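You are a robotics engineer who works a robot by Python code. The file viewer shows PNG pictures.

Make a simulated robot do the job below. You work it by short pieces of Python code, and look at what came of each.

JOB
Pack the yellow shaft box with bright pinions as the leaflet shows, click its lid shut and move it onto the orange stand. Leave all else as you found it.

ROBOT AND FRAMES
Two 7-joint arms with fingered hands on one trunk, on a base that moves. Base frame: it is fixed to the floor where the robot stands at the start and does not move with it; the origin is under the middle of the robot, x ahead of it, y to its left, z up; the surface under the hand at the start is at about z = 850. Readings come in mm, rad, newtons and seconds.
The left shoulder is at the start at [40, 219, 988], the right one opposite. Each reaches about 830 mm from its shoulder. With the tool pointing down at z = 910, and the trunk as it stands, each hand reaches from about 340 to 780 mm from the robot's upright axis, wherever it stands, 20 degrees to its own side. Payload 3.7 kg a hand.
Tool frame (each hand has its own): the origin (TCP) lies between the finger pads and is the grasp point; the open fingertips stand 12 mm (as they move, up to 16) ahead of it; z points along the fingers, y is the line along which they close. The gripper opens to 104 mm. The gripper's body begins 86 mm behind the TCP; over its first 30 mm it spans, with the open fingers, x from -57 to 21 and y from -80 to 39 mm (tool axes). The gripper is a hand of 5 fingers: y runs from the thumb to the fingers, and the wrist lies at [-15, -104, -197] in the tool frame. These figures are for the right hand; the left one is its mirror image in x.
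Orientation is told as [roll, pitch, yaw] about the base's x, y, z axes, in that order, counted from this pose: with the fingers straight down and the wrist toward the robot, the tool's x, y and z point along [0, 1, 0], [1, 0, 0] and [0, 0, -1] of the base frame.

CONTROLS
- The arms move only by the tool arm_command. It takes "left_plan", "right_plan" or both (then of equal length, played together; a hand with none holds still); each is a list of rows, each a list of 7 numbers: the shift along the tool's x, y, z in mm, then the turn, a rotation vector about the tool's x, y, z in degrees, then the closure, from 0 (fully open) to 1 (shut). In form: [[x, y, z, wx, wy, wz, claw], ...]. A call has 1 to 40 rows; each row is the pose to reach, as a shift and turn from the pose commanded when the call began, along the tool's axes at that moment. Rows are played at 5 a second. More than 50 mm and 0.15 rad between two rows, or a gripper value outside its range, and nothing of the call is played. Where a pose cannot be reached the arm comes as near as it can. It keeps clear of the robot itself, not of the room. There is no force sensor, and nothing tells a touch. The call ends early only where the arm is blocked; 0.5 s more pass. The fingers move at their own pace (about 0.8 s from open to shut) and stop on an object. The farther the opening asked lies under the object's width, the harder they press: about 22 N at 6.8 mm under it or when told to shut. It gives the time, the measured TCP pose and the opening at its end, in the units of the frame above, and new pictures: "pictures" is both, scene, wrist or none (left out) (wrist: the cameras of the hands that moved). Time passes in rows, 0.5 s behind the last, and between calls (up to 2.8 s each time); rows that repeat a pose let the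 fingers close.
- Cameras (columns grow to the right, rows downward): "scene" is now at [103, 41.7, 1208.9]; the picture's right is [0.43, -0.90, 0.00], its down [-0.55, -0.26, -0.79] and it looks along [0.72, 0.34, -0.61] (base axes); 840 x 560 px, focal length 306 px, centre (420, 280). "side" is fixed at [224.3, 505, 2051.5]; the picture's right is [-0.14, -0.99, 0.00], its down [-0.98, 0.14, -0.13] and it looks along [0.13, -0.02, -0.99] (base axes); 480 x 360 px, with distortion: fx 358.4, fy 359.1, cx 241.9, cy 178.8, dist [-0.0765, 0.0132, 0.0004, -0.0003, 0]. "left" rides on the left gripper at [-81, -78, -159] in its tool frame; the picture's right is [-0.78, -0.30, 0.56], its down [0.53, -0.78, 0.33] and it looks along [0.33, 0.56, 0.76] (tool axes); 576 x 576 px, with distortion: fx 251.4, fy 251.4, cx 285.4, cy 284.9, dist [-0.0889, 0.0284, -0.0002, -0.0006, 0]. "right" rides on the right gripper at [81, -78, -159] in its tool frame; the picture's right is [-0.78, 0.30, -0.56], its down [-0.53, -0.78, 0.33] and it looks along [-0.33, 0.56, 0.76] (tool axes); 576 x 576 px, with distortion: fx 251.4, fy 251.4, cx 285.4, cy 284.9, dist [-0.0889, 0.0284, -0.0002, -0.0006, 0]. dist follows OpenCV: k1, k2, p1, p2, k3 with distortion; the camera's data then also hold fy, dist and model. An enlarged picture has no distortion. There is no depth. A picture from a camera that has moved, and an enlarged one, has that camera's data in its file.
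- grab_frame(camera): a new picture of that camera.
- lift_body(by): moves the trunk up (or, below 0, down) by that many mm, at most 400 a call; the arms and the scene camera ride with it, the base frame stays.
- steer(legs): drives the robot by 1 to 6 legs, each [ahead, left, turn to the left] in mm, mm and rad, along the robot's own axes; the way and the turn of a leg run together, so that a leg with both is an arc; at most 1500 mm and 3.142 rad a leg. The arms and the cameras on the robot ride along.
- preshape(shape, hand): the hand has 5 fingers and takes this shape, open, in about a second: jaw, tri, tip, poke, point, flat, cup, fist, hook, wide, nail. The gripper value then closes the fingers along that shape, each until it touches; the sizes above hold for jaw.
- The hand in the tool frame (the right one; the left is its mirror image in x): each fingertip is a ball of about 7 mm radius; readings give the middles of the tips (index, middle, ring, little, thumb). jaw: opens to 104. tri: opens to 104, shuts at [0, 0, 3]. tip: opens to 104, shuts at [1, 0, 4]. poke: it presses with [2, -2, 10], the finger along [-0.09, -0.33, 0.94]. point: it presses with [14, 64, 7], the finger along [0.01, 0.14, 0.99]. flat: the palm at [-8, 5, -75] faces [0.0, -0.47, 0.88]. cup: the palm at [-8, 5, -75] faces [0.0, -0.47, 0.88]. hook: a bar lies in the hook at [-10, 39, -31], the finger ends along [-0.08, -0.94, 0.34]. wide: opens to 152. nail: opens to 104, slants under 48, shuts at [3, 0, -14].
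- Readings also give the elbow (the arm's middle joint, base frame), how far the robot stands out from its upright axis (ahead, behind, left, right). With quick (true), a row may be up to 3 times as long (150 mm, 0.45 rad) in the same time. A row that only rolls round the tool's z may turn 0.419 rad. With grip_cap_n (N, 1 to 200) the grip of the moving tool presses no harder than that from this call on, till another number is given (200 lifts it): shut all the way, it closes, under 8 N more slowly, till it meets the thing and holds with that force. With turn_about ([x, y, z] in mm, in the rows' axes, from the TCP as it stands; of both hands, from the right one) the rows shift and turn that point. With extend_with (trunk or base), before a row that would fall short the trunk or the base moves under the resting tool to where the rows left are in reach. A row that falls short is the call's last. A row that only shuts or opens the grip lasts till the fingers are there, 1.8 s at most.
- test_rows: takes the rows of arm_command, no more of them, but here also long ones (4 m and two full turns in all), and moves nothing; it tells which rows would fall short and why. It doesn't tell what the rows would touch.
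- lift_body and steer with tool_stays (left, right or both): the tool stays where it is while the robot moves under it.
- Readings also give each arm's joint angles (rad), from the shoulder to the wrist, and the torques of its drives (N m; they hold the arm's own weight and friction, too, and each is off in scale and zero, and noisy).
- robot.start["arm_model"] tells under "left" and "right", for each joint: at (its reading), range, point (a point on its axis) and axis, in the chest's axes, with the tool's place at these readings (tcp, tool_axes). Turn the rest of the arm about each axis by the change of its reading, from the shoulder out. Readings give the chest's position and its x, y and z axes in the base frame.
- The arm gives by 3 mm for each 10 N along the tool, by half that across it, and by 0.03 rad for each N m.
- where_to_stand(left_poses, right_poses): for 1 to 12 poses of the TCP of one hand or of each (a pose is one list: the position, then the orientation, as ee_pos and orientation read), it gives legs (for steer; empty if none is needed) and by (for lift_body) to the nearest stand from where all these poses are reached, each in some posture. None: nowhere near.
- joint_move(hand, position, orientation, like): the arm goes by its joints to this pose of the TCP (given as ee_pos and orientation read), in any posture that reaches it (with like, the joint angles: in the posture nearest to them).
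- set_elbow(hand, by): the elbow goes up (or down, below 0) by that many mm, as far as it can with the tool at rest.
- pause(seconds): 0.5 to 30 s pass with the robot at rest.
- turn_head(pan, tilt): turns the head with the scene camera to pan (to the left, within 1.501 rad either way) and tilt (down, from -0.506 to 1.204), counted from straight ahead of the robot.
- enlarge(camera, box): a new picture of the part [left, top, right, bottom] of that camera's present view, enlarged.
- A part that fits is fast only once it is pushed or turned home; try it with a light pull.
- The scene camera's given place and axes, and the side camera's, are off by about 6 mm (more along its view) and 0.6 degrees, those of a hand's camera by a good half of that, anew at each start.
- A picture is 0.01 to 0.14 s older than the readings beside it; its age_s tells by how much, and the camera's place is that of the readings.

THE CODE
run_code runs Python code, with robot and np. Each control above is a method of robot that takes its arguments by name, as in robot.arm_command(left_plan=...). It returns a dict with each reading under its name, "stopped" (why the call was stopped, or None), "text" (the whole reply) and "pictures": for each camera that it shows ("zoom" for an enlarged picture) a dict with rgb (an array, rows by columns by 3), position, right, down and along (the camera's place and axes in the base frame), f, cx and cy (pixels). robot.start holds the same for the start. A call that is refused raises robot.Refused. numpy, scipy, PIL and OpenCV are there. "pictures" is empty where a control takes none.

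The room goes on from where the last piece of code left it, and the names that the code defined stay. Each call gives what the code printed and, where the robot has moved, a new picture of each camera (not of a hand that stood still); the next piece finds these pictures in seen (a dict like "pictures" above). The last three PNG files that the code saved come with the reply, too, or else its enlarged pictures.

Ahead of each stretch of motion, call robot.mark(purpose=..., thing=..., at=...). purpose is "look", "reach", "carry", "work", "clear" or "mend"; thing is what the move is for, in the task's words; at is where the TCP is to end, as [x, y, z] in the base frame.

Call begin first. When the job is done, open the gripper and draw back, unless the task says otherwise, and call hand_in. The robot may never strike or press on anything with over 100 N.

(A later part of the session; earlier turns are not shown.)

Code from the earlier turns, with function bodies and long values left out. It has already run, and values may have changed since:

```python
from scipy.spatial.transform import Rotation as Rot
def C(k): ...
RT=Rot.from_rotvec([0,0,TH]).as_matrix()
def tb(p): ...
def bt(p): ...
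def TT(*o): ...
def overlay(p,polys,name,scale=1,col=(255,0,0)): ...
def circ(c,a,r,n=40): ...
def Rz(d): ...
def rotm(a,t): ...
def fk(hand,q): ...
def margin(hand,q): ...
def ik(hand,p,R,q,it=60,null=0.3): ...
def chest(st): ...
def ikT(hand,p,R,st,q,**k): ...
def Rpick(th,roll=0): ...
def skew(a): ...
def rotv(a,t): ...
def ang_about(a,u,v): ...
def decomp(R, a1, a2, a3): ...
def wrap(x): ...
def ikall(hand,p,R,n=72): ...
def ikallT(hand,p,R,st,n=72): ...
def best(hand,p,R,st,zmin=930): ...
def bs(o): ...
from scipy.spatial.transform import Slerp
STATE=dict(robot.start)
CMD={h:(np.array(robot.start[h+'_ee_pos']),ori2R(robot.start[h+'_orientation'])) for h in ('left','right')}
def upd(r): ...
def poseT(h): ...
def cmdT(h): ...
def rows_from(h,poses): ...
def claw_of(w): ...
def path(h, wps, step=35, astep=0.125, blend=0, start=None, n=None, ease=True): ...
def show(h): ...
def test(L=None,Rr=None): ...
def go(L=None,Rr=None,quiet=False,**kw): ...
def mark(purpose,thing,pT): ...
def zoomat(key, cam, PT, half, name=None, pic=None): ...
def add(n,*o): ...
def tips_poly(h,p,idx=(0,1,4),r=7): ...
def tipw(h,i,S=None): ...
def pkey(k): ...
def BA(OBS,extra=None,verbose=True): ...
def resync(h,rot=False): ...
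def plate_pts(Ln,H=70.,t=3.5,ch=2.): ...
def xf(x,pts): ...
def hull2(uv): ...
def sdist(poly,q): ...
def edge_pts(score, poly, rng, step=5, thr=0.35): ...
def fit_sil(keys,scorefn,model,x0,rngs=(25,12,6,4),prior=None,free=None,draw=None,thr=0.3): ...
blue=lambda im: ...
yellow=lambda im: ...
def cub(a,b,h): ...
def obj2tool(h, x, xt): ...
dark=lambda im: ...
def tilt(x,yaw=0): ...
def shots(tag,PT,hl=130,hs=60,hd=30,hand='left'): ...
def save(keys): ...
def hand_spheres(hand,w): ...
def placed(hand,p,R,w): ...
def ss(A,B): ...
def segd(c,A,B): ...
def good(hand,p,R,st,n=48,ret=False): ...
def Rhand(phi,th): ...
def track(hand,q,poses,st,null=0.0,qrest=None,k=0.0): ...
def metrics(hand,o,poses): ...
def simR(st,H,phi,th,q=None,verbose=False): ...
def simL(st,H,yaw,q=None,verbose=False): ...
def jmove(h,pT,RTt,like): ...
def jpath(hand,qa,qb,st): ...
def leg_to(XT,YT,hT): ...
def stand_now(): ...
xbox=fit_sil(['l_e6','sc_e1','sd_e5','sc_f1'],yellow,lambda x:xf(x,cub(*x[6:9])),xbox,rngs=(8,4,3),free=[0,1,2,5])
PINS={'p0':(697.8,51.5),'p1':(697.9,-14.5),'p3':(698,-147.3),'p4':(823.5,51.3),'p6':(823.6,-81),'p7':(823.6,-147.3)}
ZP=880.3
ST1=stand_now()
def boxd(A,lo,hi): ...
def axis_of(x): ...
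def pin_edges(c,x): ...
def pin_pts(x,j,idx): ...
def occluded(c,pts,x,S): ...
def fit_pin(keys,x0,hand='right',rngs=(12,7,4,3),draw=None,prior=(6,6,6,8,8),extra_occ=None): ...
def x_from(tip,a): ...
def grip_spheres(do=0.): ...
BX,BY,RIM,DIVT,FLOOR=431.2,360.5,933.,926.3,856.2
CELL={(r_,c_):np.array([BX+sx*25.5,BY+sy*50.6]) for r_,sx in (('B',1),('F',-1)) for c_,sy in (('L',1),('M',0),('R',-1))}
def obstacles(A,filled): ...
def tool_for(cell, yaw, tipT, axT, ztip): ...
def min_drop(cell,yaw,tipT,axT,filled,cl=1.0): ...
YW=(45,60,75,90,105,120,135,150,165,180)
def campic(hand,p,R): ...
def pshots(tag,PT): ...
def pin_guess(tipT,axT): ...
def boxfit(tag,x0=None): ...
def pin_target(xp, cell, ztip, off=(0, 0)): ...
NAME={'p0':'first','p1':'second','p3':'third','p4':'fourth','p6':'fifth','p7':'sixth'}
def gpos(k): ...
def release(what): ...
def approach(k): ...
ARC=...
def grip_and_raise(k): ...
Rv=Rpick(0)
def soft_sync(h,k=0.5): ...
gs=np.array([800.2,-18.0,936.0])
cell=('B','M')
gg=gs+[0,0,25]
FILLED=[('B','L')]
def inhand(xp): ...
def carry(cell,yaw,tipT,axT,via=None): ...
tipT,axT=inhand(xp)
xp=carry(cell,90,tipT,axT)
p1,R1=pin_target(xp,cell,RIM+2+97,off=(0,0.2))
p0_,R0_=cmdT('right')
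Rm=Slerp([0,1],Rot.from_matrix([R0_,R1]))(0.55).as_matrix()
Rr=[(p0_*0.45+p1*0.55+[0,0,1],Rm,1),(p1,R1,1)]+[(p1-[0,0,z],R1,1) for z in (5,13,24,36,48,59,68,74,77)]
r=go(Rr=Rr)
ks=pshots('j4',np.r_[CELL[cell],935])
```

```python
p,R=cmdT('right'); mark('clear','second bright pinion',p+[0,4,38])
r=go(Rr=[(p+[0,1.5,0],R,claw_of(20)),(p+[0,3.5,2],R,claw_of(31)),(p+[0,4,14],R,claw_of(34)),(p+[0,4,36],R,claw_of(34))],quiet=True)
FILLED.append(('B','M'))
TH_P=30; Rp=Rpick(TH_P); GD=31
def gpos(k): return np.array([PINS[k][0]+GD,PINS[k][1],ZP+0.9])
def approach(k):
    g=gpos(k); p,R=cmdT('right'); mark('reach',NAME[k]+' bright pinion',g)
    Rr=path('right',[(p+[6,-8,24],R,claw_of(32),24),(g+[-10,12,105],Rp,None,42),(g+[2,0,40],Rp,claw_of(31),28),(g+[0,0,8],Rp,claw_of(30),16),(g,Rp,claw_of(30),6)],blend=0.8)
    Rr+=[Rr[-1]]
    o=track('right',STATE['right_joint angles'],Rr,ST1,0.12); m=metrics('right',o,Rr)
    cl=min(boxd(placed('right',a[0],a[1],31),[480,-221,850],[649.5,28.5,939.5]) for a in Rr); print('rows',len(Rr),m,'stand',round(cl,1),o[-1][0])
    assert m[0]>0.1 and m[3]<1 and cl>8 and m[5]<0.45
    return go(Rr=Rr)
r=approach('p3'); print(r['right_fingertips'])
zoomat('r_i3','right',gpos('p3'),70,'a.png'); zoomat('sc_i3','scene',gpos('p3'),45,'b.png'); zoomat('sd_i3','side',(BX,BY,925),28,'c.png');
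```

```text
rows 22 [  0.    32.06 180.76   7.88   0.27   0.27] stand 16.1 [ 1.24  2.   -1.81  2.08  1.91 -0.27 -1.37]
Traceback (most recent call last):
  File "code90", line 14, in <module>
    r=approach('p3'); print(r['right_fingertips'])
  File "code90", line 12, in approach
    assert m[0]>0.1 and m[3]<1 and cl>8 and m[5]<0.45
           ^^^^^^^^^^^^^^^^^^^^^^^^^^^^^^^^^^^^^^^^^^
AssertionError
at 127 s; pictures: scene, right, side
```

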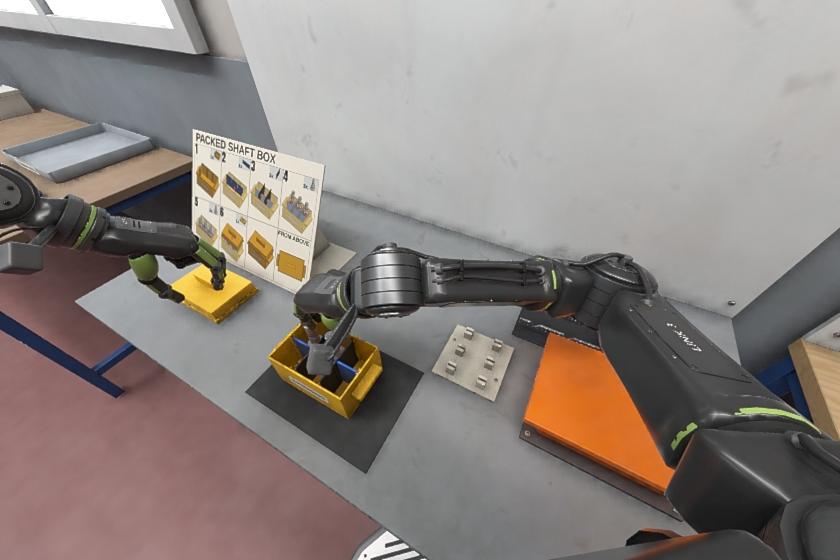

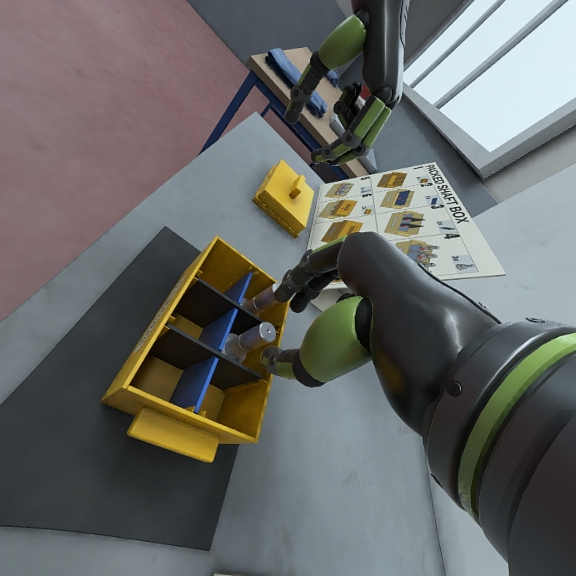

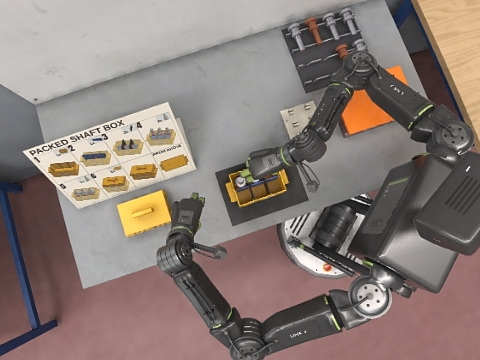

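```python
def approach_path(k,start=None):
    g=gpos(k); p,R=cmdT('right') if start is None else start[:2]
    via=np.array([max(690,g[0]-90),max(130,g[1]+110),1000.])
    Rr=path('right',[(p+[8,-8,22],R,claw_of(32),24),(via,Rpick(14),None,42),(g+[2,8,95],Rp,None,40),(g+[2,0,40],Rp,claw_of(31),28),(g+[0,0,8],Rp,claw_of(30),16),(g,Rp,claw_of(30),6)],blend=1.0,start=start)
    return Rr+[Rr[-1]]
for k in ('p3','p4','p6','p7'):
    Rr=approach_path(k); g=gpos(k)
    o=track('right',STATE['right_joint angles'],Rr,ST1,0.12); m=metrics('right',o,Rr)
    cl=min(boxd(placed('right',a[0],a[1],31),[480,-221,850],[649.5,28.5,939.5]) for a in Rr); print(k,'rows',len(Rr),m,'stand',round(cl,1),o[-1][0],o[-1][2][3])
    A=[(g+d,Rpick(th)) for d,th in ARC]; o2=track('right',o[-1][0],A,ST1,0.12); print('   arc',metrics('right',o2,A),o2[-1][0])
Rr=approach_path('p3'); test(Rr=Rr);
```

```text
p3 rows 23 [  0.27  31.95 179.79   0.     0.27   0.24] stand 16.1 [ 1.25  2.   -1.81  2.08  1.9  -0.27 -1.36] [ 455.59 -419.68 1209.76]
   arc [  0.47  29.02 296.42   0.     0.4    0.04] [ 1.3   2.   -1.54  2.    1.99 -0.61 -1.28]
p4 rows 21 [  0.43  31.91 178.59   0.     0.53   0.14] stand 37.6 [ 1.05  1.3  -1.32  1.66  1.3  -0.53 -0.61] [ 613.59 -291.52 1130.92]
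   arc [  0.91  28.76 221.41   0.     0.61   0.03] [ 1.21  1.26 -1.23  1.52  1.55 -0.79 -0.83]
p6 rows 23 [  0.41  28.81 180.39   0.     0.4    0.16] stand 37.6 [ 1.02  1.6  -1.43  1.66  1.95 -0.4  -1.29] [ 561.87 -357.95 1175.21]
   arc [  0.84  24.42 261.55   0.     0.53   0.04] [ 1.15  1.55 -1.27  1.52  1.95 -0.74 -1.26]
p7 rows 25 [  0.41  26.19 178.76   0.     0.46   0.19] stand 39.2 [ 1.18  1.71 -1.63  1.59  2.33 -0.46 -1.71] [ 536.65 -378.35 1186.13]
   arc [  0.56  20.79 272.24   0.     0.58   0.04] [ 1.26  1.66 -1.43  1.45  2.15 -0.79 -1.5 ]
every row is in reach
right fingertips at the last pose, as now bent (base frame): [[733.0, 15.0, 873.0], [747.0, 19.0, 882.0], [738.0, -15.0, 941.0], [745.0, -14.0, 954.0], [750.0, -32.0, 879.0]]
at 127 s; pictures: scene, side
```

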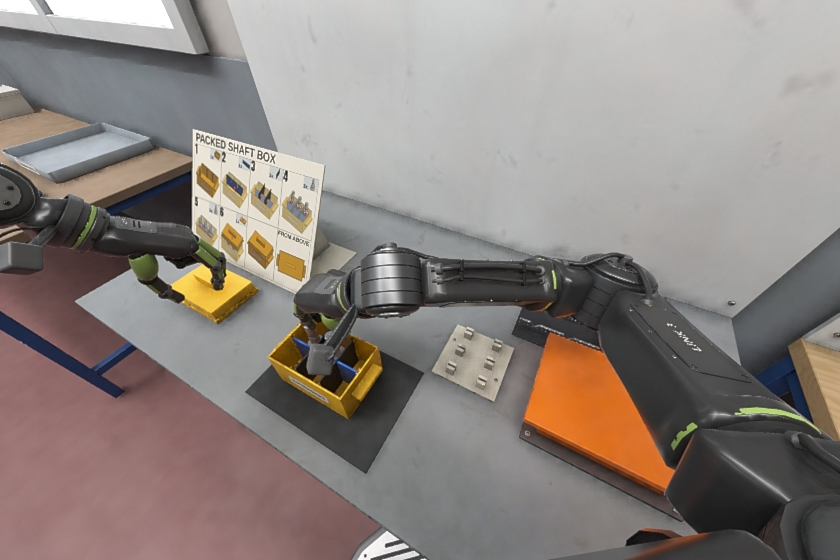

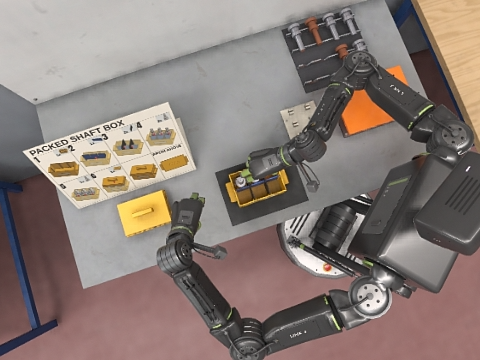

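```python
NAME={'p4':'third','p6':'fourth','p7':'fifth','p3':'sixth'}
DEST={'p4':('B','R'),'p6':('F','L'),'p7':('F','M'),'p3':('F','R')}
def approach(k):
    g=gpos(k); mark('reach',NAME[k]+' bright pinion',g); Rr=approach_path(k)
    o=track('right',STATE['right_joint angles'],Rr,ST1,0.12); m=metrics('right',o,Rr)
    cl=min(boxd(placed('right',a[0],a[1],31),[480,-221,850],[649.5,28.5,939.5]) for a in Rr); print('rows',len(Rr),m,'stand',round(cl,1))
    assert m[0]>0.1 and m[3]<1 and cl>8 and m[5]<0.45
    r=go(Rr=Rr); print(r['right_fingertips'])
    pp,RR,_,_=fk('right',np.array(r['right_joint angles'])); print('fk',bt(np.array(r['chest position'])+pp@np.array(r['chest axes'])))
    return r
r=approach('p4'); g=gpos('p4')
zoomat('r_i4','right',g,70); zoomat('sc_i4','scene',g,30); zoomat('l_i4','left',g,48)
for k,n in zip(('r_i4','sc_i4','l_i4'),'abc'):
    c=C(k); overlay(c,tips_poly('right',c)+[circ(tb([PINS['p4'][0]+s,PINS['p4'][1],ZP]),tb([1,0,0]),rr) for s,rr in ((0.5,8.6),(32,9),(60,17))],n+'.png',1.3)
```

```text
rows 21 [  0.43  31.91 178.59   0.     0.53   0.14] stand 37.6
right at [853.27  53.15 882.3 ] err [-1.23  1.85  1.1 ] rot err [ 0.23 -0.02 -0.36] w 30.5 q [1.025, 1.3, -1.285, 1.648, 1.314, -0.534, -0.635] elbow [ 606.74 -292.47 1130.7 ]
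[[7.6, 22.1, 4.9], [-7.3, 21.6, 4.6], [-25.3, -7.3, -54.6], [-35.9, -8.0, -61.5], [-0.2, -22.8, 2.7]]
fk [854.37  50.71 881.53]
at 132 s; pictures: scene, right, side, a.png, b.png, c.png
```

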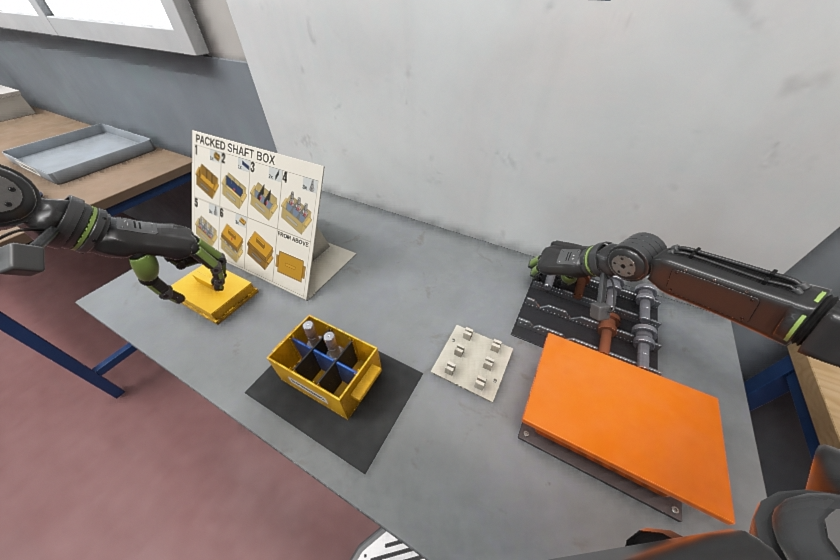

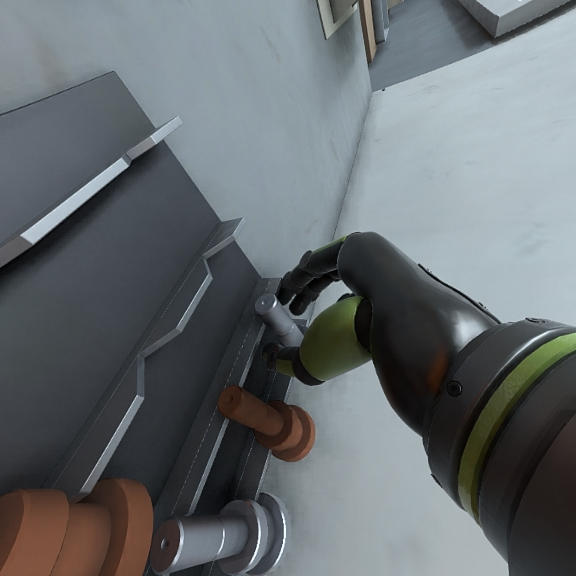

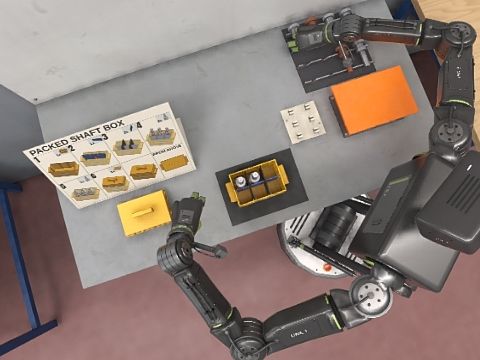

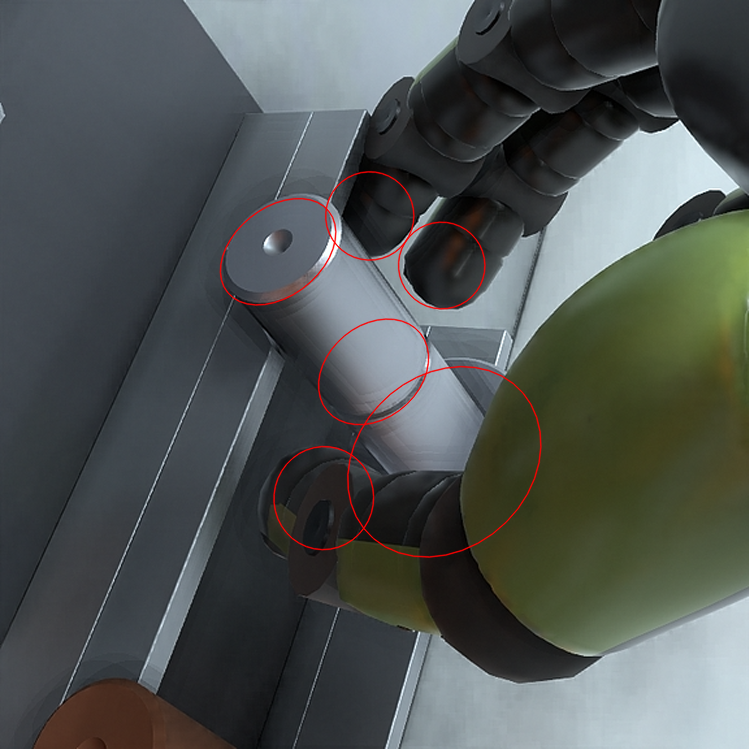

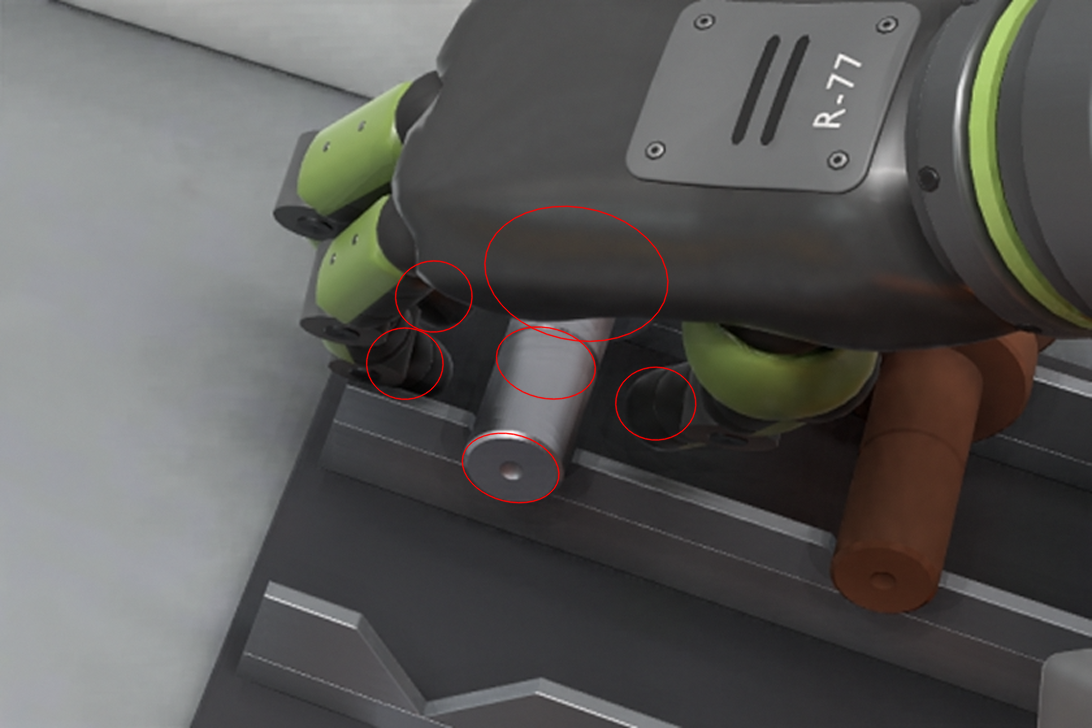

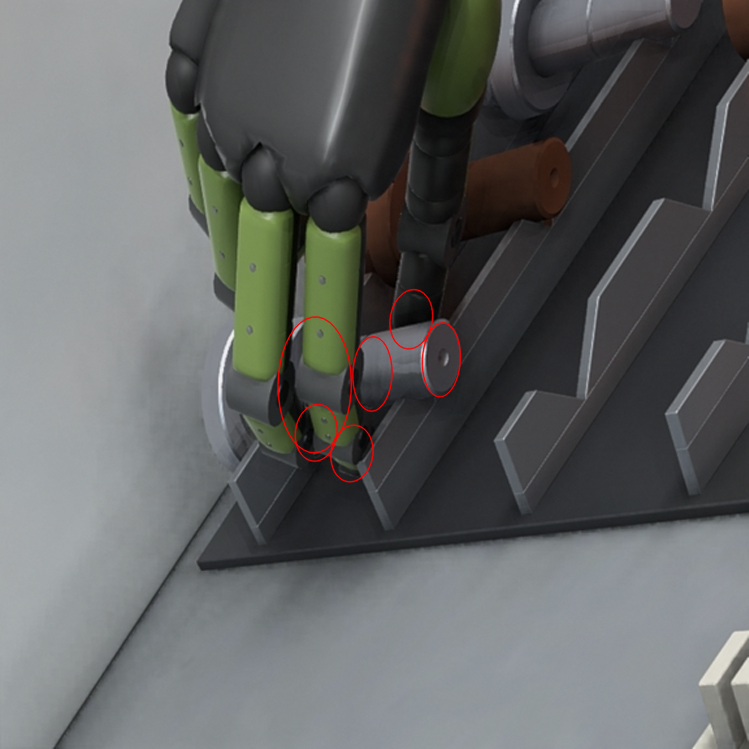

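```python
def fkT(h):
    pp,RR,_,_=fk(h,np.array(STATE[h+'_joint angles'])); A=np.array(STATE['chest axes']).T
    return bt(np.array(STATE['chest position'])+A@pp),RT.T@A@RR
k='p4'
r=go(Rr=[(g,Rp,claw_of(22)),(g,Rp,1.0)],grip_cap_n=16); print(r['right_fingertips'],'fk',fkT('right')[0])
mark('carry',NAME[k]+' bright pinion',np.r_[CELL[DEST[k]],933])
ARC1=[([0.3,0,3],30),([1.5,0,9],30),([4,0,16],30),([8,0,24],30),([12,0,31],30),([16,0,36],30)]
ARC2=[([21,0,42],30),([26,0,47],30),([30,0,54],27),([33,0,63],23),([34,0,75],19)]
r=go(Rr=[(g+d,Rpick(th),1) for d,th in ARC1]); print(r['right_fingertips'])
gg=g+[22,0,28]
zoomat('r_m4','right',gg,75); zoomat('sc_m4','scene',gg,30); zoomat('l_m4','left',gg,48); save(['r_m4','sc_m4','l_m4'])
```

```text
right at [853.35  50.9  883.4 ] err [-1.15 -0.4   2.2 ] rot err [ 0.23 -0.02 -0.36] w 18.8 q [1.025, 1.3, -1.285, 1.646, 1.314, -0.532, -0.637] elbow [ 606.74 -292.47 1130.7 ]
[[8.2, 13.2, 2.4], [-8.7, 13.9, 2.4], [-24.1, -6.6, -62.2], [-36.2, -7.1, -67.7], [1.4, -13.4, 2.2]] fk [855.24  50.01 881.78]
right at [872.02  51.61 916.3 ] err [ 1.52  0.31 -0.9 ] rot err [ 0.11  0.15 -0.3 ] w 15.9 q [1.086, 1.299, -1.239, 1.611, 1.412, -0.63, -0.728] elbow [ 608.79 -284.92 1137.1 ]
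[[8.3, 13.4, 4.5], [-8.9, 11.7, 2.0], [-24.6, -3.5, -65.5], [-36.5, -5.9, -69.8], [0.4, -11.7, 2.8]]
at 135 s; pictures: scene, right, side, a.png, b.png, c.png
```

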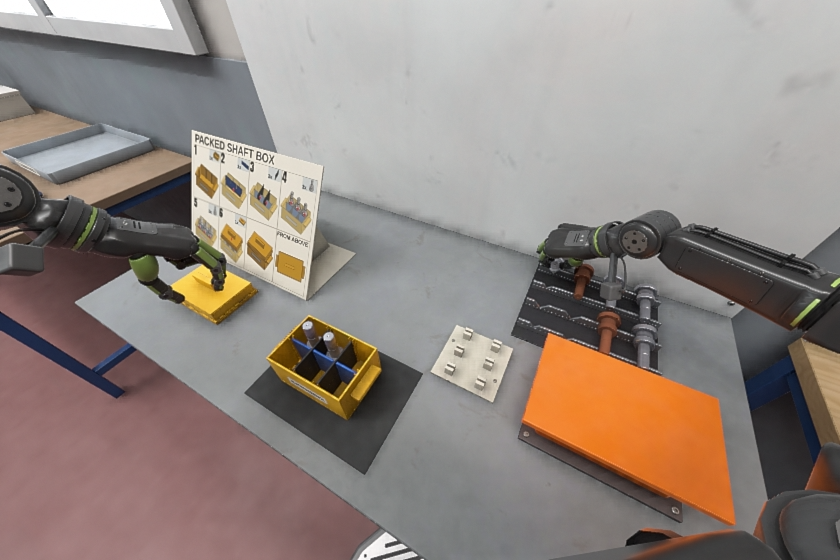

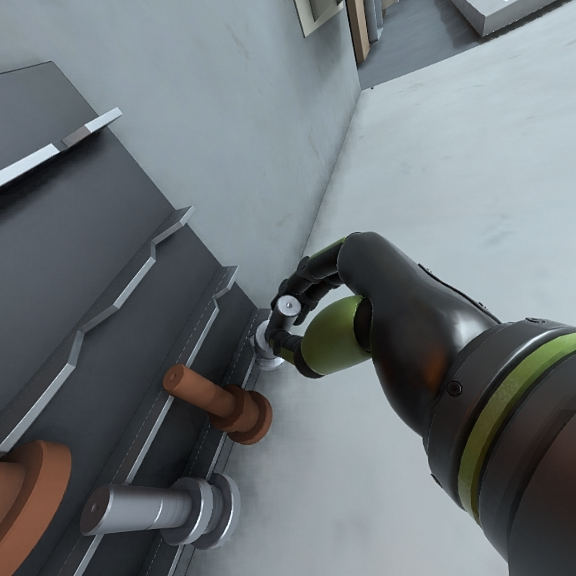

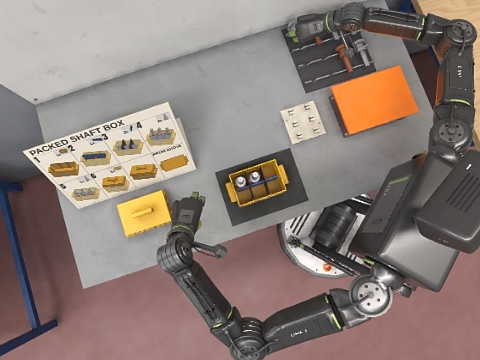

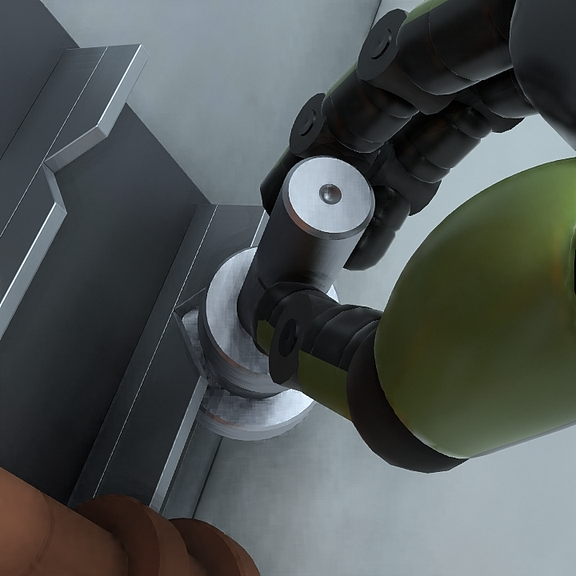

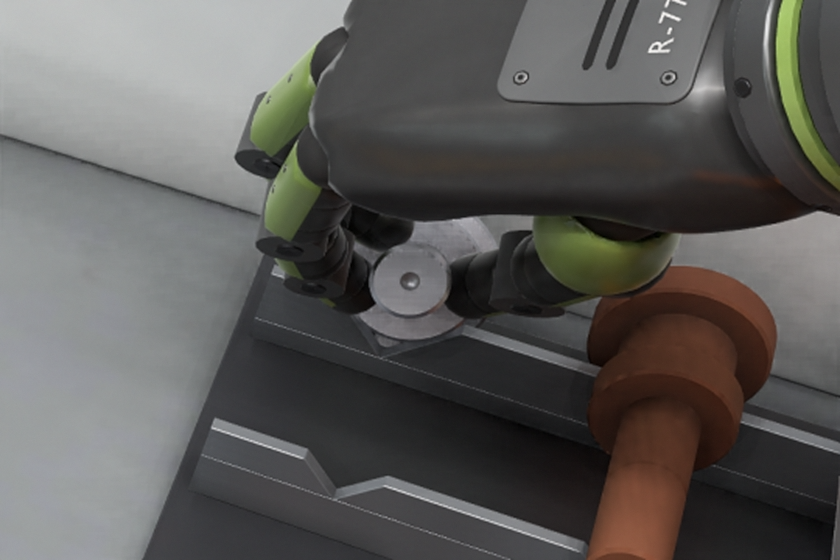

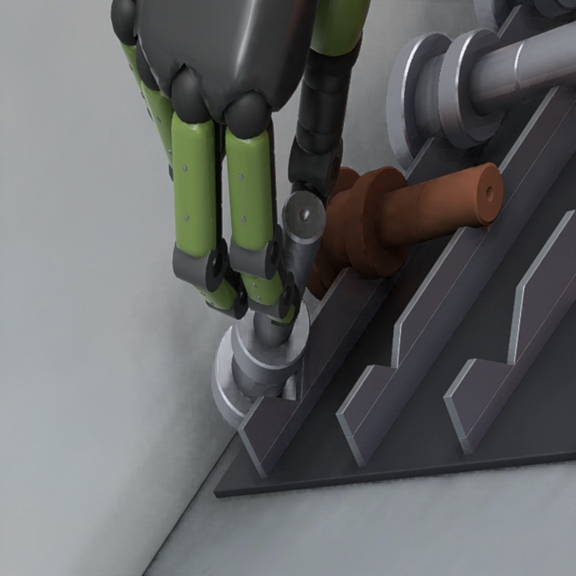

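```python
r=go(Rr=[(g+d,Rpick(th),1) for d,th in ARC2]); print(r['right_fingertips'])
gg=g+[40,0,55]
zoomat('r_n4','right',gg,75); zoomat('sc_n4','scene',gg,35); zoomat('l_n4','left',gg,48)
xp=fit_pin(['r_n4','l_n4','sc_n4'],pin_guess(np.array([3,3,-29]),np.array([0.1,0.05,-1])),rngs=(25,15,8,4,3),draw=['a.png','b.png','c.png'])
```

```text
right at [887.73  51.77 955.3 ] err [-0.77  0.47 -0.9 ] rot err [-0.   -0.02 -0.13] w 9.9 q [1.203, 1.203, -1.157, 1.374, 1.688, -0.934, -0.92] elbow [ 622.46 -259.74 1143.2 ]
[[8.0, 14.8, 5.4], [-10.2, 9.3, 1.5], [-24.6, -3.5, -65.5], [-36.5, -5.9, -69.8], [0.7, -11.0, 2.4]]
pin tip [872.47  56.63 978.27] tilt [ -4.7  -24.07] base [911.99  48.91 890.02] n 234 med 0.76 | tool: tip [  6.95   4.82 -26.69] axis [ 0.09  0.08 -0.99]
at 136 s; pictures: scene, right, side, a.png, b.png, c.png
```

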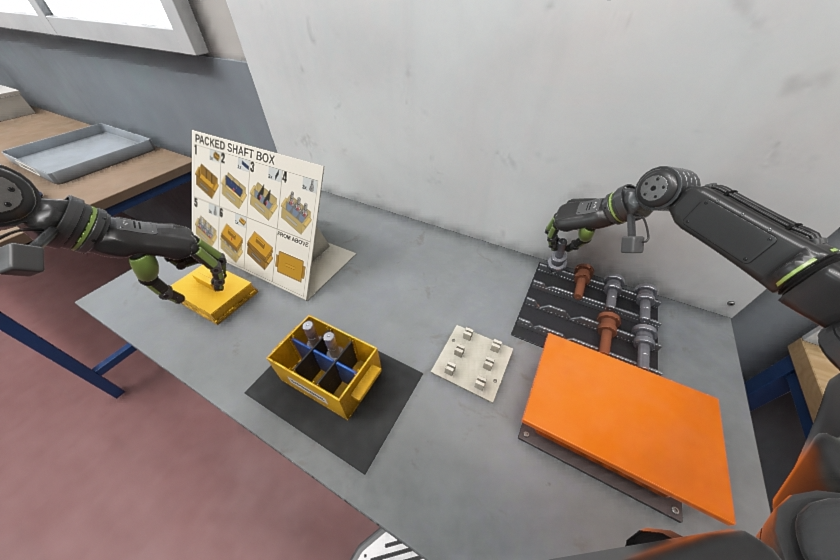

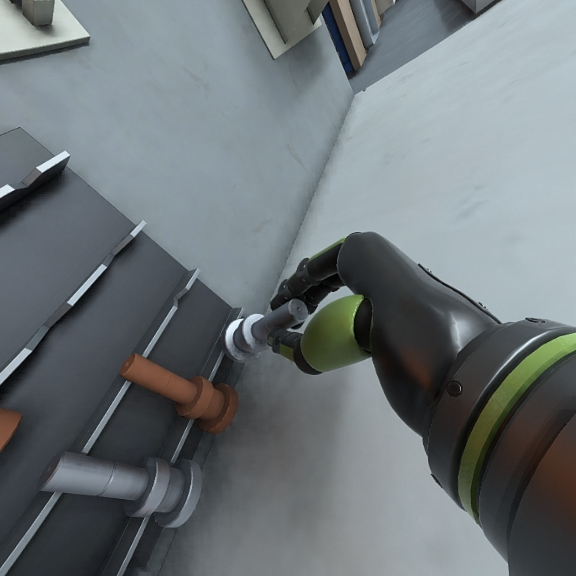

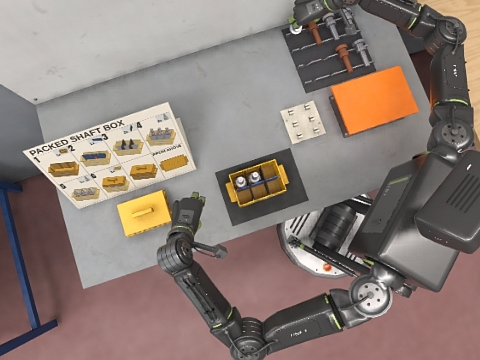

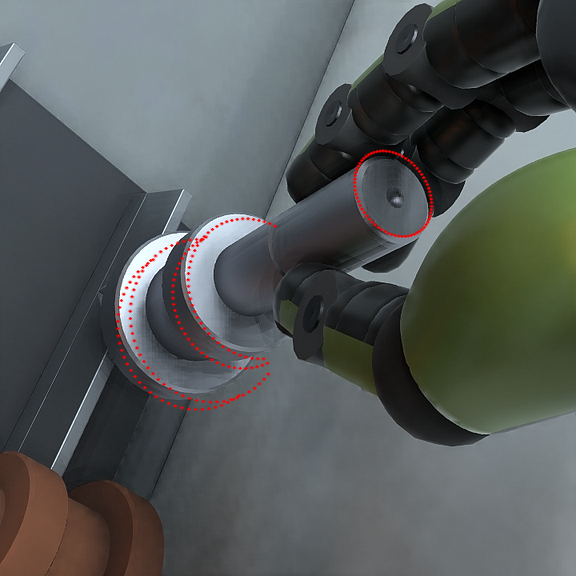

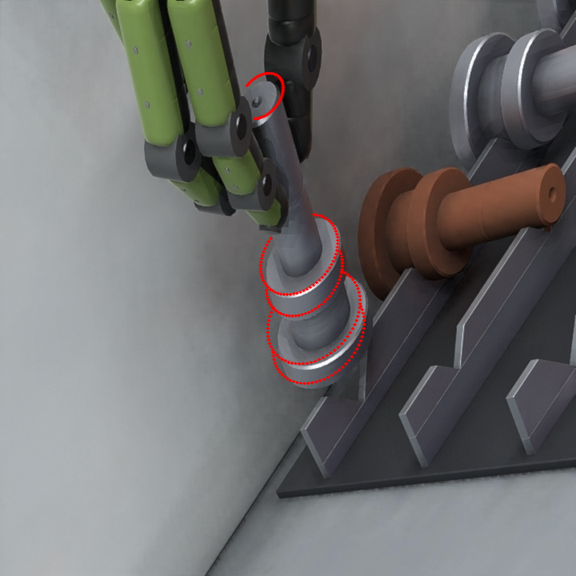

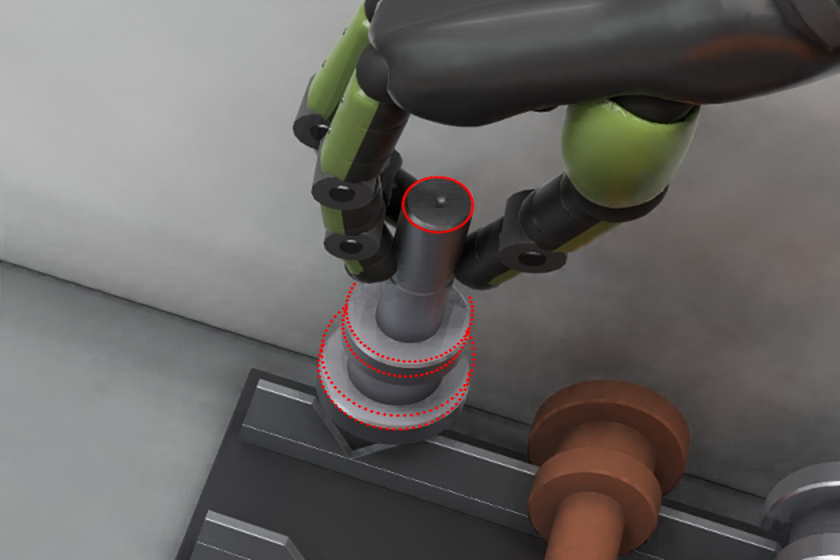

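```python
t1,e=TT(('r_n4',394,197),('l_n4',257,102),('sc_n4',440,201)); h1,e2=TT(('r_n4',186,312),('l_n4',318,322),('sc_n4',394,368)); print(t1,e,h1,e2)
xp=fit_pin(['r_n4','l_n4','sc_n4'],x_from(t1,t1-h1),rngs=(8,4,3),prior=(1,1,1,5,5))
tipT,axT=inhand(xp); cell=DEST[k]
print([(y,min_drop(cell,y,tipT,axT,FILLED)) for y in YW])
```

```text
[875.21  56.78 976.78] [0.63 0.46 0.74] [904.96  49.29 895.36] [1.49 1.72 0.49]
pin tip [874.03  56.04 977.48] tilt [ -4.22 -20.91] base [908.62  49.05 887.12] n 409 med 0.74 | tool: tip [  5.73   4.23 -25.43] axis [ 0.03  0.07 -1.  ]
[(45, np.float64(16.0)), (60, np.float64(16.0)), (75, np.float64(14.0)), (90, np.float64(11.0)), (105, np.float64(11.0)), (120, np.float64(15.0)), (135, np.float64(9.0)), (150, np.float64(12.0)), (165, np.float64(14.0)), (180, np.float64(13.0))]
at 136 s; pictures: none, as the robot has not moved
```

```python
YAWc=135
pt,Rt=tool_for(cell,YAWc,tipT,axT,RIM+7+97); p,R=cmdT('right')
_,R90=tool_for(cell,92,tipT,axT,0); _,R120=tool_for(cell,122,tipT,axT,0)
zl=885+97+tipT[2]
Rr=path('right',[(np.array([865,85,zl+18]),Slerp([0,1],Rot.from_matrix([R,R90]))(0.6).as_matrix(),1,22),(np.array([800,165,zl+8]),R90,1,34),(np.array([680,262,zl+3]),None,1,36),(np.array([545,290,zl+12]),R120,1,34)],blend=1.0)
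o=track('right',STATE['right_joint angles'],Rr,ST1,0.12); print(len(Rr),metrics('right',o,Rr),o[-1][0],o[-1][2][3])
print(min(boxd(np.array([[*(oo[2][3]*(1-t)+oo[2][5]*t),55] for t in np.linspace(0,1,6)]),[480,-221,850],[649.5,28.5,939.5]) for oo in o))
r=go(Rr=Rr,grip_cap_n=13); print(r['right_fingertips'])
gg=Rr[-1][0]-[0,0,25]
zoomat('r_o4','right',gg,80); zoomat('sc_o4','scene',gg,40); zoomat('l_o4','left',gg,52)
xp=fit_pin(['r_o4','l_o4','sc_o4'],pin_guess(tipT,axT),rngs=(18,10,5,3),draw=['a.png','b.png','c.png'])
```

```text
15 [  0.78  17.36 204.97   0.     0.97   0.12] [ 1.31  0.64 -1.29  1.73  1.69 -1.08 -0.42] [ 658.69  -87.23 1114.97]
120.71063883834807
right at [544.33 290.24 968.1 ] err [-0.67  0.24 -0.47] rot err [-0.03 -0.2  -0.22] w 8.5 q [1.316, 0.658, -1.297, 1.742, 1.698, -1.065, -0.429] elbow [ 654.1   -91.69 1116.6 ]
[[10.4, 13.8, 4.0], [-8.5, 8.6, 3.1], [-24.6, -3.5, -65.5], [-36.5, -5.9, -69.8], [1.7, -12.1, 3.4]]
pin tip [539.69 290.37 992.05] tilt [-0.42  0.69] base [538.52 289.66 895.06] n 361 med 0.7 | tool: tip [  4.61   4.19 -23.59] axis [ 0.02  0.07 -1.  ]
at 141 s; pictures: scene, right, side, a.png, b.png, c.png
```

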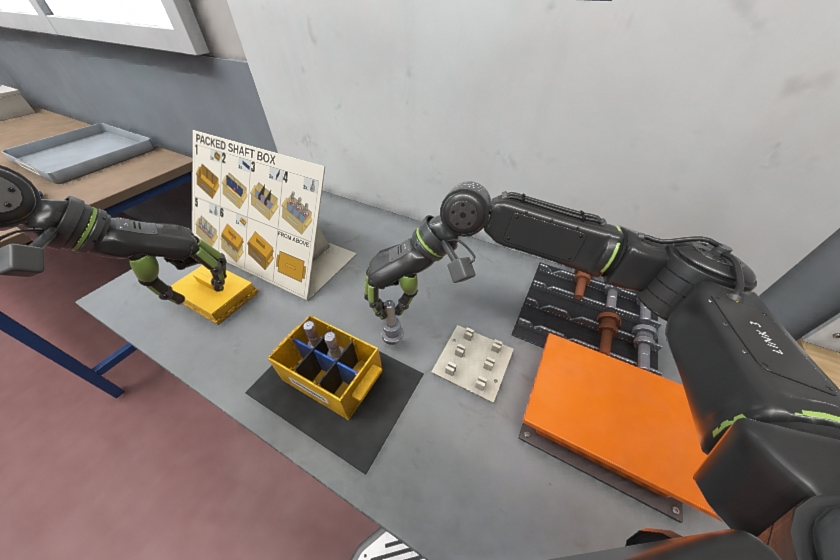

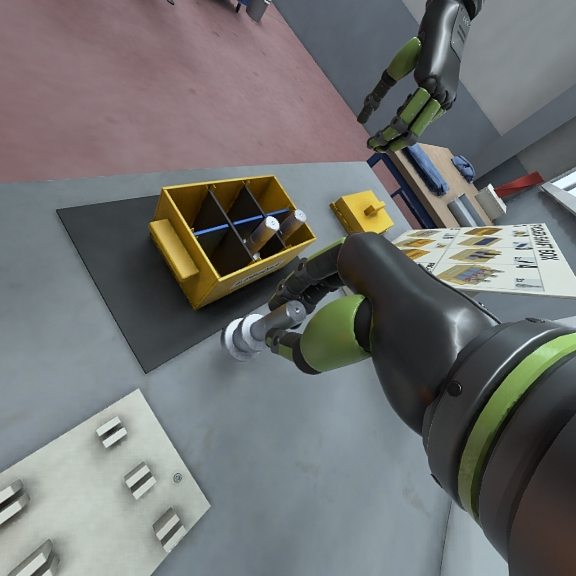

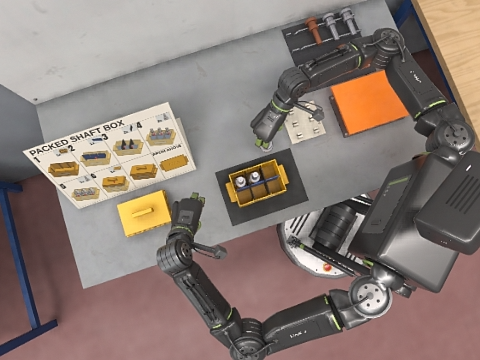

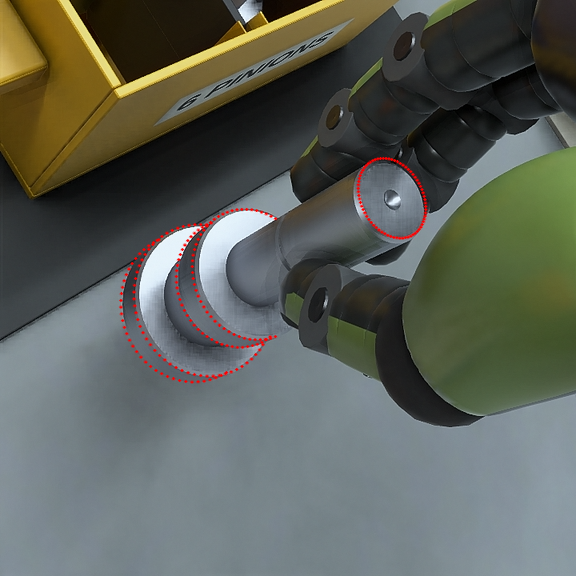

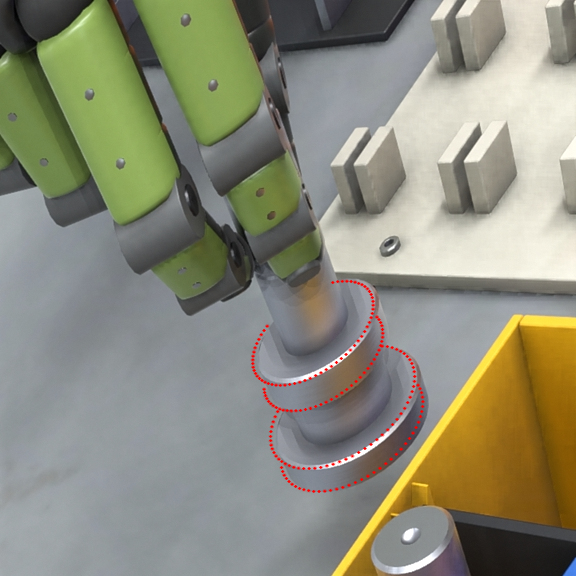

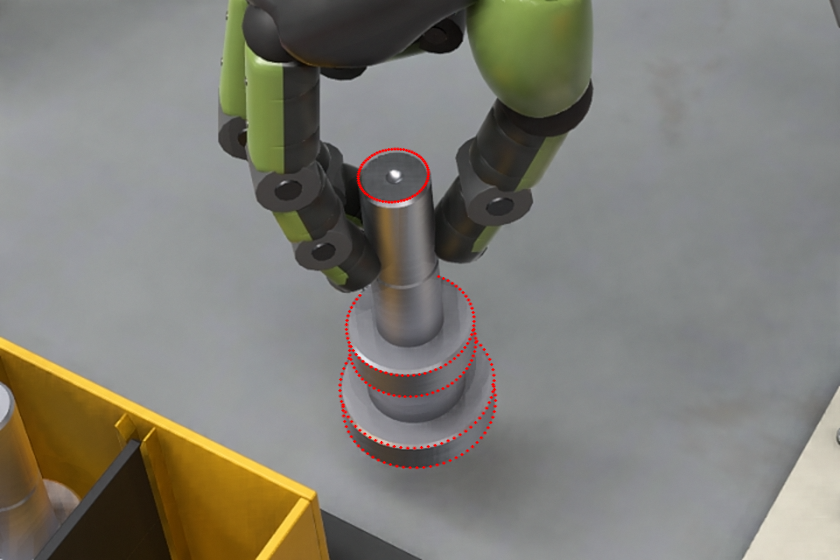

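```python
_gs=grip_spheres
def grip_spheres(do=0.):
    S=_gs(do); T_=np.array(STATE['right_fingertips'])
    for i0,ti,ref in ((0,0,(8.3,12.4,4.5)),(16,1,(-9.2,14,3.5)),(32,4,(1.5,-10,2))):
        n=16 if ti!=4 else 10; d=T_[ti]-ref; w=np.clip((S[i0:i0+n,2]+70)/72,0,1)[:,None]; S[i0:i0+n,:3]+=w*d
    return S
tipT,axT=inhand(xp); print([(y,min_drop(cell,y,tipT,axT,FILLED)) for y in (120,128,135,142)])
def over_cell(cell,yaw,tipT,axT,pre_=()):
    pt,Rt=tool_for(cell,yaw,tipT,axT,RIM+7+97); p,R=cmdT('right')
    Rr=path('right',list(pre_)+[(np.r_[pt[:2]+[4,-3],pt[2]+10],Rt,1,24),(pt,Rt,1,10)],blend=0.7)
    for a,Ra,_ in Rr:
        b=a+Ra@(tipT-axT*97); d=np.linalg.norm(np.maximum(np.abs(b[:2]-[BX,BY])-[52,78],0))
        assert d>28 or b[2]>RIM+4,(b,d)
        for f in FILLED: assert np.linalg.norm(b[:2]-CELL[f])>38 or b[2]>962,(b,f)
    o=track('right',STATE['right_joint angles'],Rr,ST1,0.12); m=metrics('right',o,Rr); print(len(Rr),m); assert m[0]>0.08 and m[3]<1
    r=go(Rr=Rr); print(r['right_fingertips'])
    ks=pshots('c'+''.join(cell),np.r_[CELL[cell],965])
    return fit_pin(ks,pin_guess(tipT,axT),rngs=(18,10,5,3),draw=['a.png','b.png','c.png'])
p,R=cmdT('right')
xp=over_cell(cell,135,tipT,axT,[(p+[-8,2,52],None,1,22)])
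xb_=boxfit('hb3')
```

```text
[(120, np.float64(8.0)), (128, np.float64(7.0)), (135, np.float64(9.0)), (142, np.float64(13.0))]
8 [  0.75  30.84 211.26   0.     1.08   0.05]
right at [ 460.12  313.13 1014.7 ] err [-1.36  2.06  1.59] rot err [-0.16  0.01 -0.11] w 8.5 q [1.417, 0.478, -1.288, 1.77, 1.766, -1.15, -0.414] elbow [ 647.03  -31.09 1137.3 ]
[[10.4, 13.8, 4.0], [-8.5, 8.6, 3.1], [-24.6, -3.5, -65.5], [-36.5, -5.9, -69.8], [1.7, -12.1, 3.4]]
pin tip [ 455.49  311.05 1037.64] tilt [-0.05  0.15] base [455.23 310.96 940.64] n 435 med 0.75 | tool: tip [  5.18   3.32 -22.68] axis [ 0.02  0.07 -1.  ]
fit [430.58 359.54 932.91   0.     0.     0.56 104.13 155.52  80.05] n [51, 175, 148] med [0.86, 0.49, 0.7]
at 142 s; pictures: scene, right, side, a.png, b.png, c.png
```

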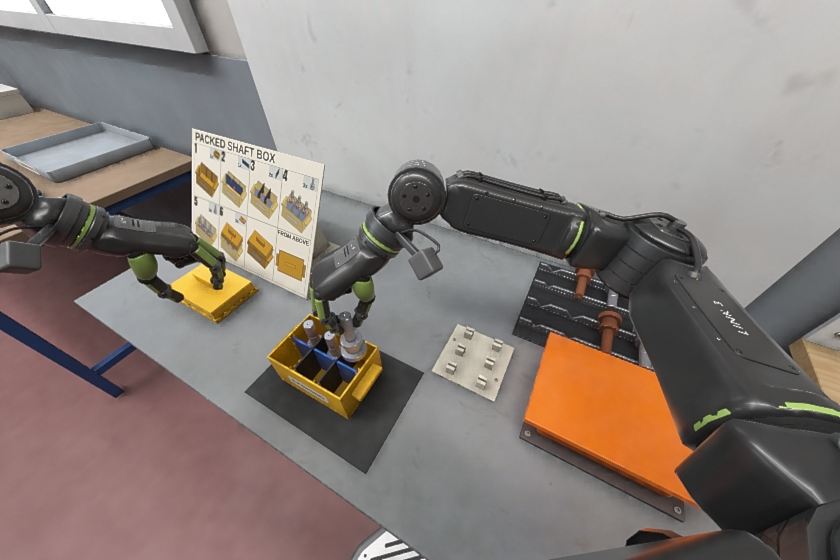

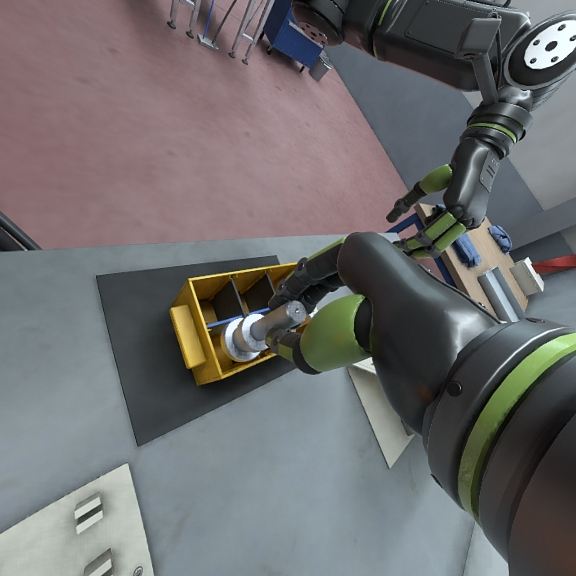

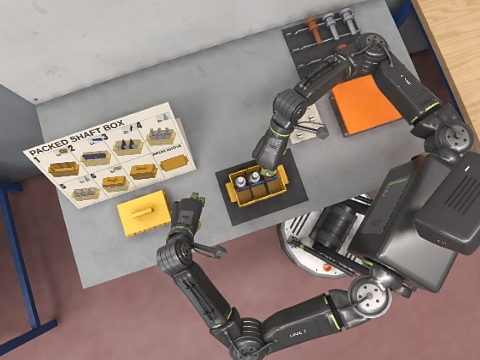

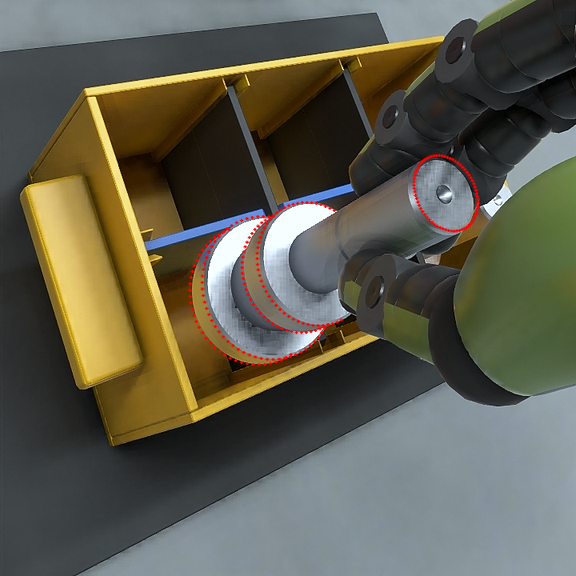

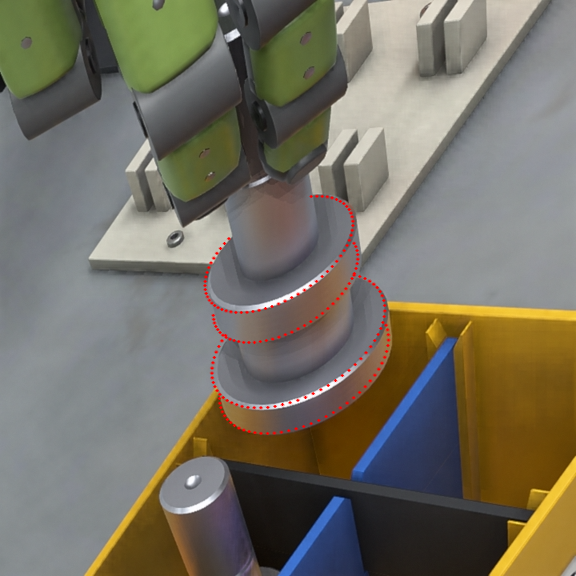

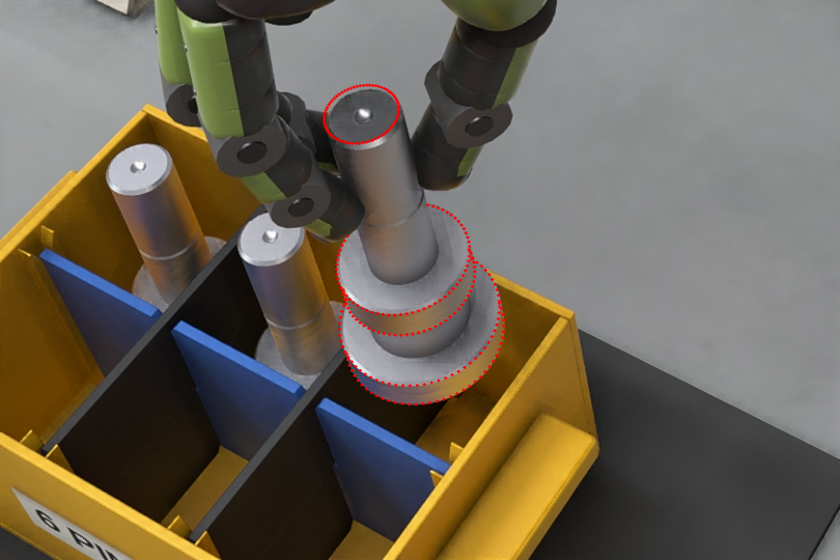

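```python
def set_box(xb):
    global BX,BY
    BX,BY=xb[0],xb[1]
    for r_,sx in (('B',1),('F',-1)):
        for c_,sy in (('L',1),('M',0),('R',-1)): CELL[(r_,c_)]=np.array([BX,BY])+Rz(xb[5])[:2,:2]@[sx*25.5,sy*50.6]
def insert(xp,cell,yaw,dyaw=0,extra=0.):
    p,R=poseT('right'); pf,_=fkT('right'); pc,Rc=cmdT('right'); pm=(p+pf+pc)/3
    tipT=(xp[:3]-pm)@R; axT=axis_of(xp)@R
    d=min_drop(cell,yaw+dyaw,tipT,axT,FILLED)+extra; print('slide',d,tipT)
    dR=Rz(dyaw)@Rot.from_rotvec(np.cross(axis_of(xp),[0,0,1.])).as_matrix()
    p1=np.r_[CELL[cell],RIM+3+97]+dR@(pm-xp[:3])+(pc-pm); R1=dR@Rc
    zend=FLOOR+0.8+d-(RIM+3)
    Rr=path('right',[(p1,R1,1,8)],n=2,ease=False)+[(p1-[0,0,z],R1,1) for z in (3,9,17)]
    Rr+=path('right',[(p1+[0,0,zend+4],R1,1,12)],start=Rr[-1],ease=False)+[(p1+[0,0,zend],R1,1)]
    r=go(Rr=Rr); print(r['right_fingertips'],r['right_joint torques'],'fk',fkT('right')[0])
    ks=pshots('d'+''.join(cell),np.r_[CELL[cell],938]); return ks
def ease():
    p,R=cmdT('right'); r=go(Rr=[(p,R,1)]*2,grip_cap_n=2); print(r['right_fingertips'],r['right_joint torques'])
set_box((xb_+xbox)/2+(xb_-xbox)*0.25); print(CELL[cell])
ks=insert(xp,cell,135,-7); save(ks)
xq=fit_pin(ks,pin_guess(*inhand(xp)) if False else np.r_[CELL[cell],961,0,0],rngs=(20,12,6,3))
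```

```text
[456.6  309.38]
slide 8.0 [  4.66   4.65 -23.74]
right at [461.56 310.51 937.6 ] err [-1.16  1.73  0.12] rot err [ 0.18 -0.1   0.21] w 8.5 q [1.302, 0.525, -1.391, 1.833, 1.569, -0.983, -0.312] elbow [ 644.59  -49.77 1104.7 ]
[[10.4, 13.8, 4.0], [-8.5, 8.6, 3.1], [-24.6, -3.5, -65.5], [-36.5, -5.9, -69.8], [1.7, -12.1, 3.4]] [15.28, -0.02, 8.31, 2.37, 0.36, 1.28, 0.01] fk [463.31 309.37 939.21]
pin tip [456.43 306.91 963.36] tilt [ 2.51 -1.68] base [459.27 311.16 866.5 ] n 156 med 0.77 | tool: tip [  6.54   2.12 -25.61] axis [ 0.06  0.05 -1.  ]
at 145 s; pictures: scene, right, side, a.png, b.png, c.png
```

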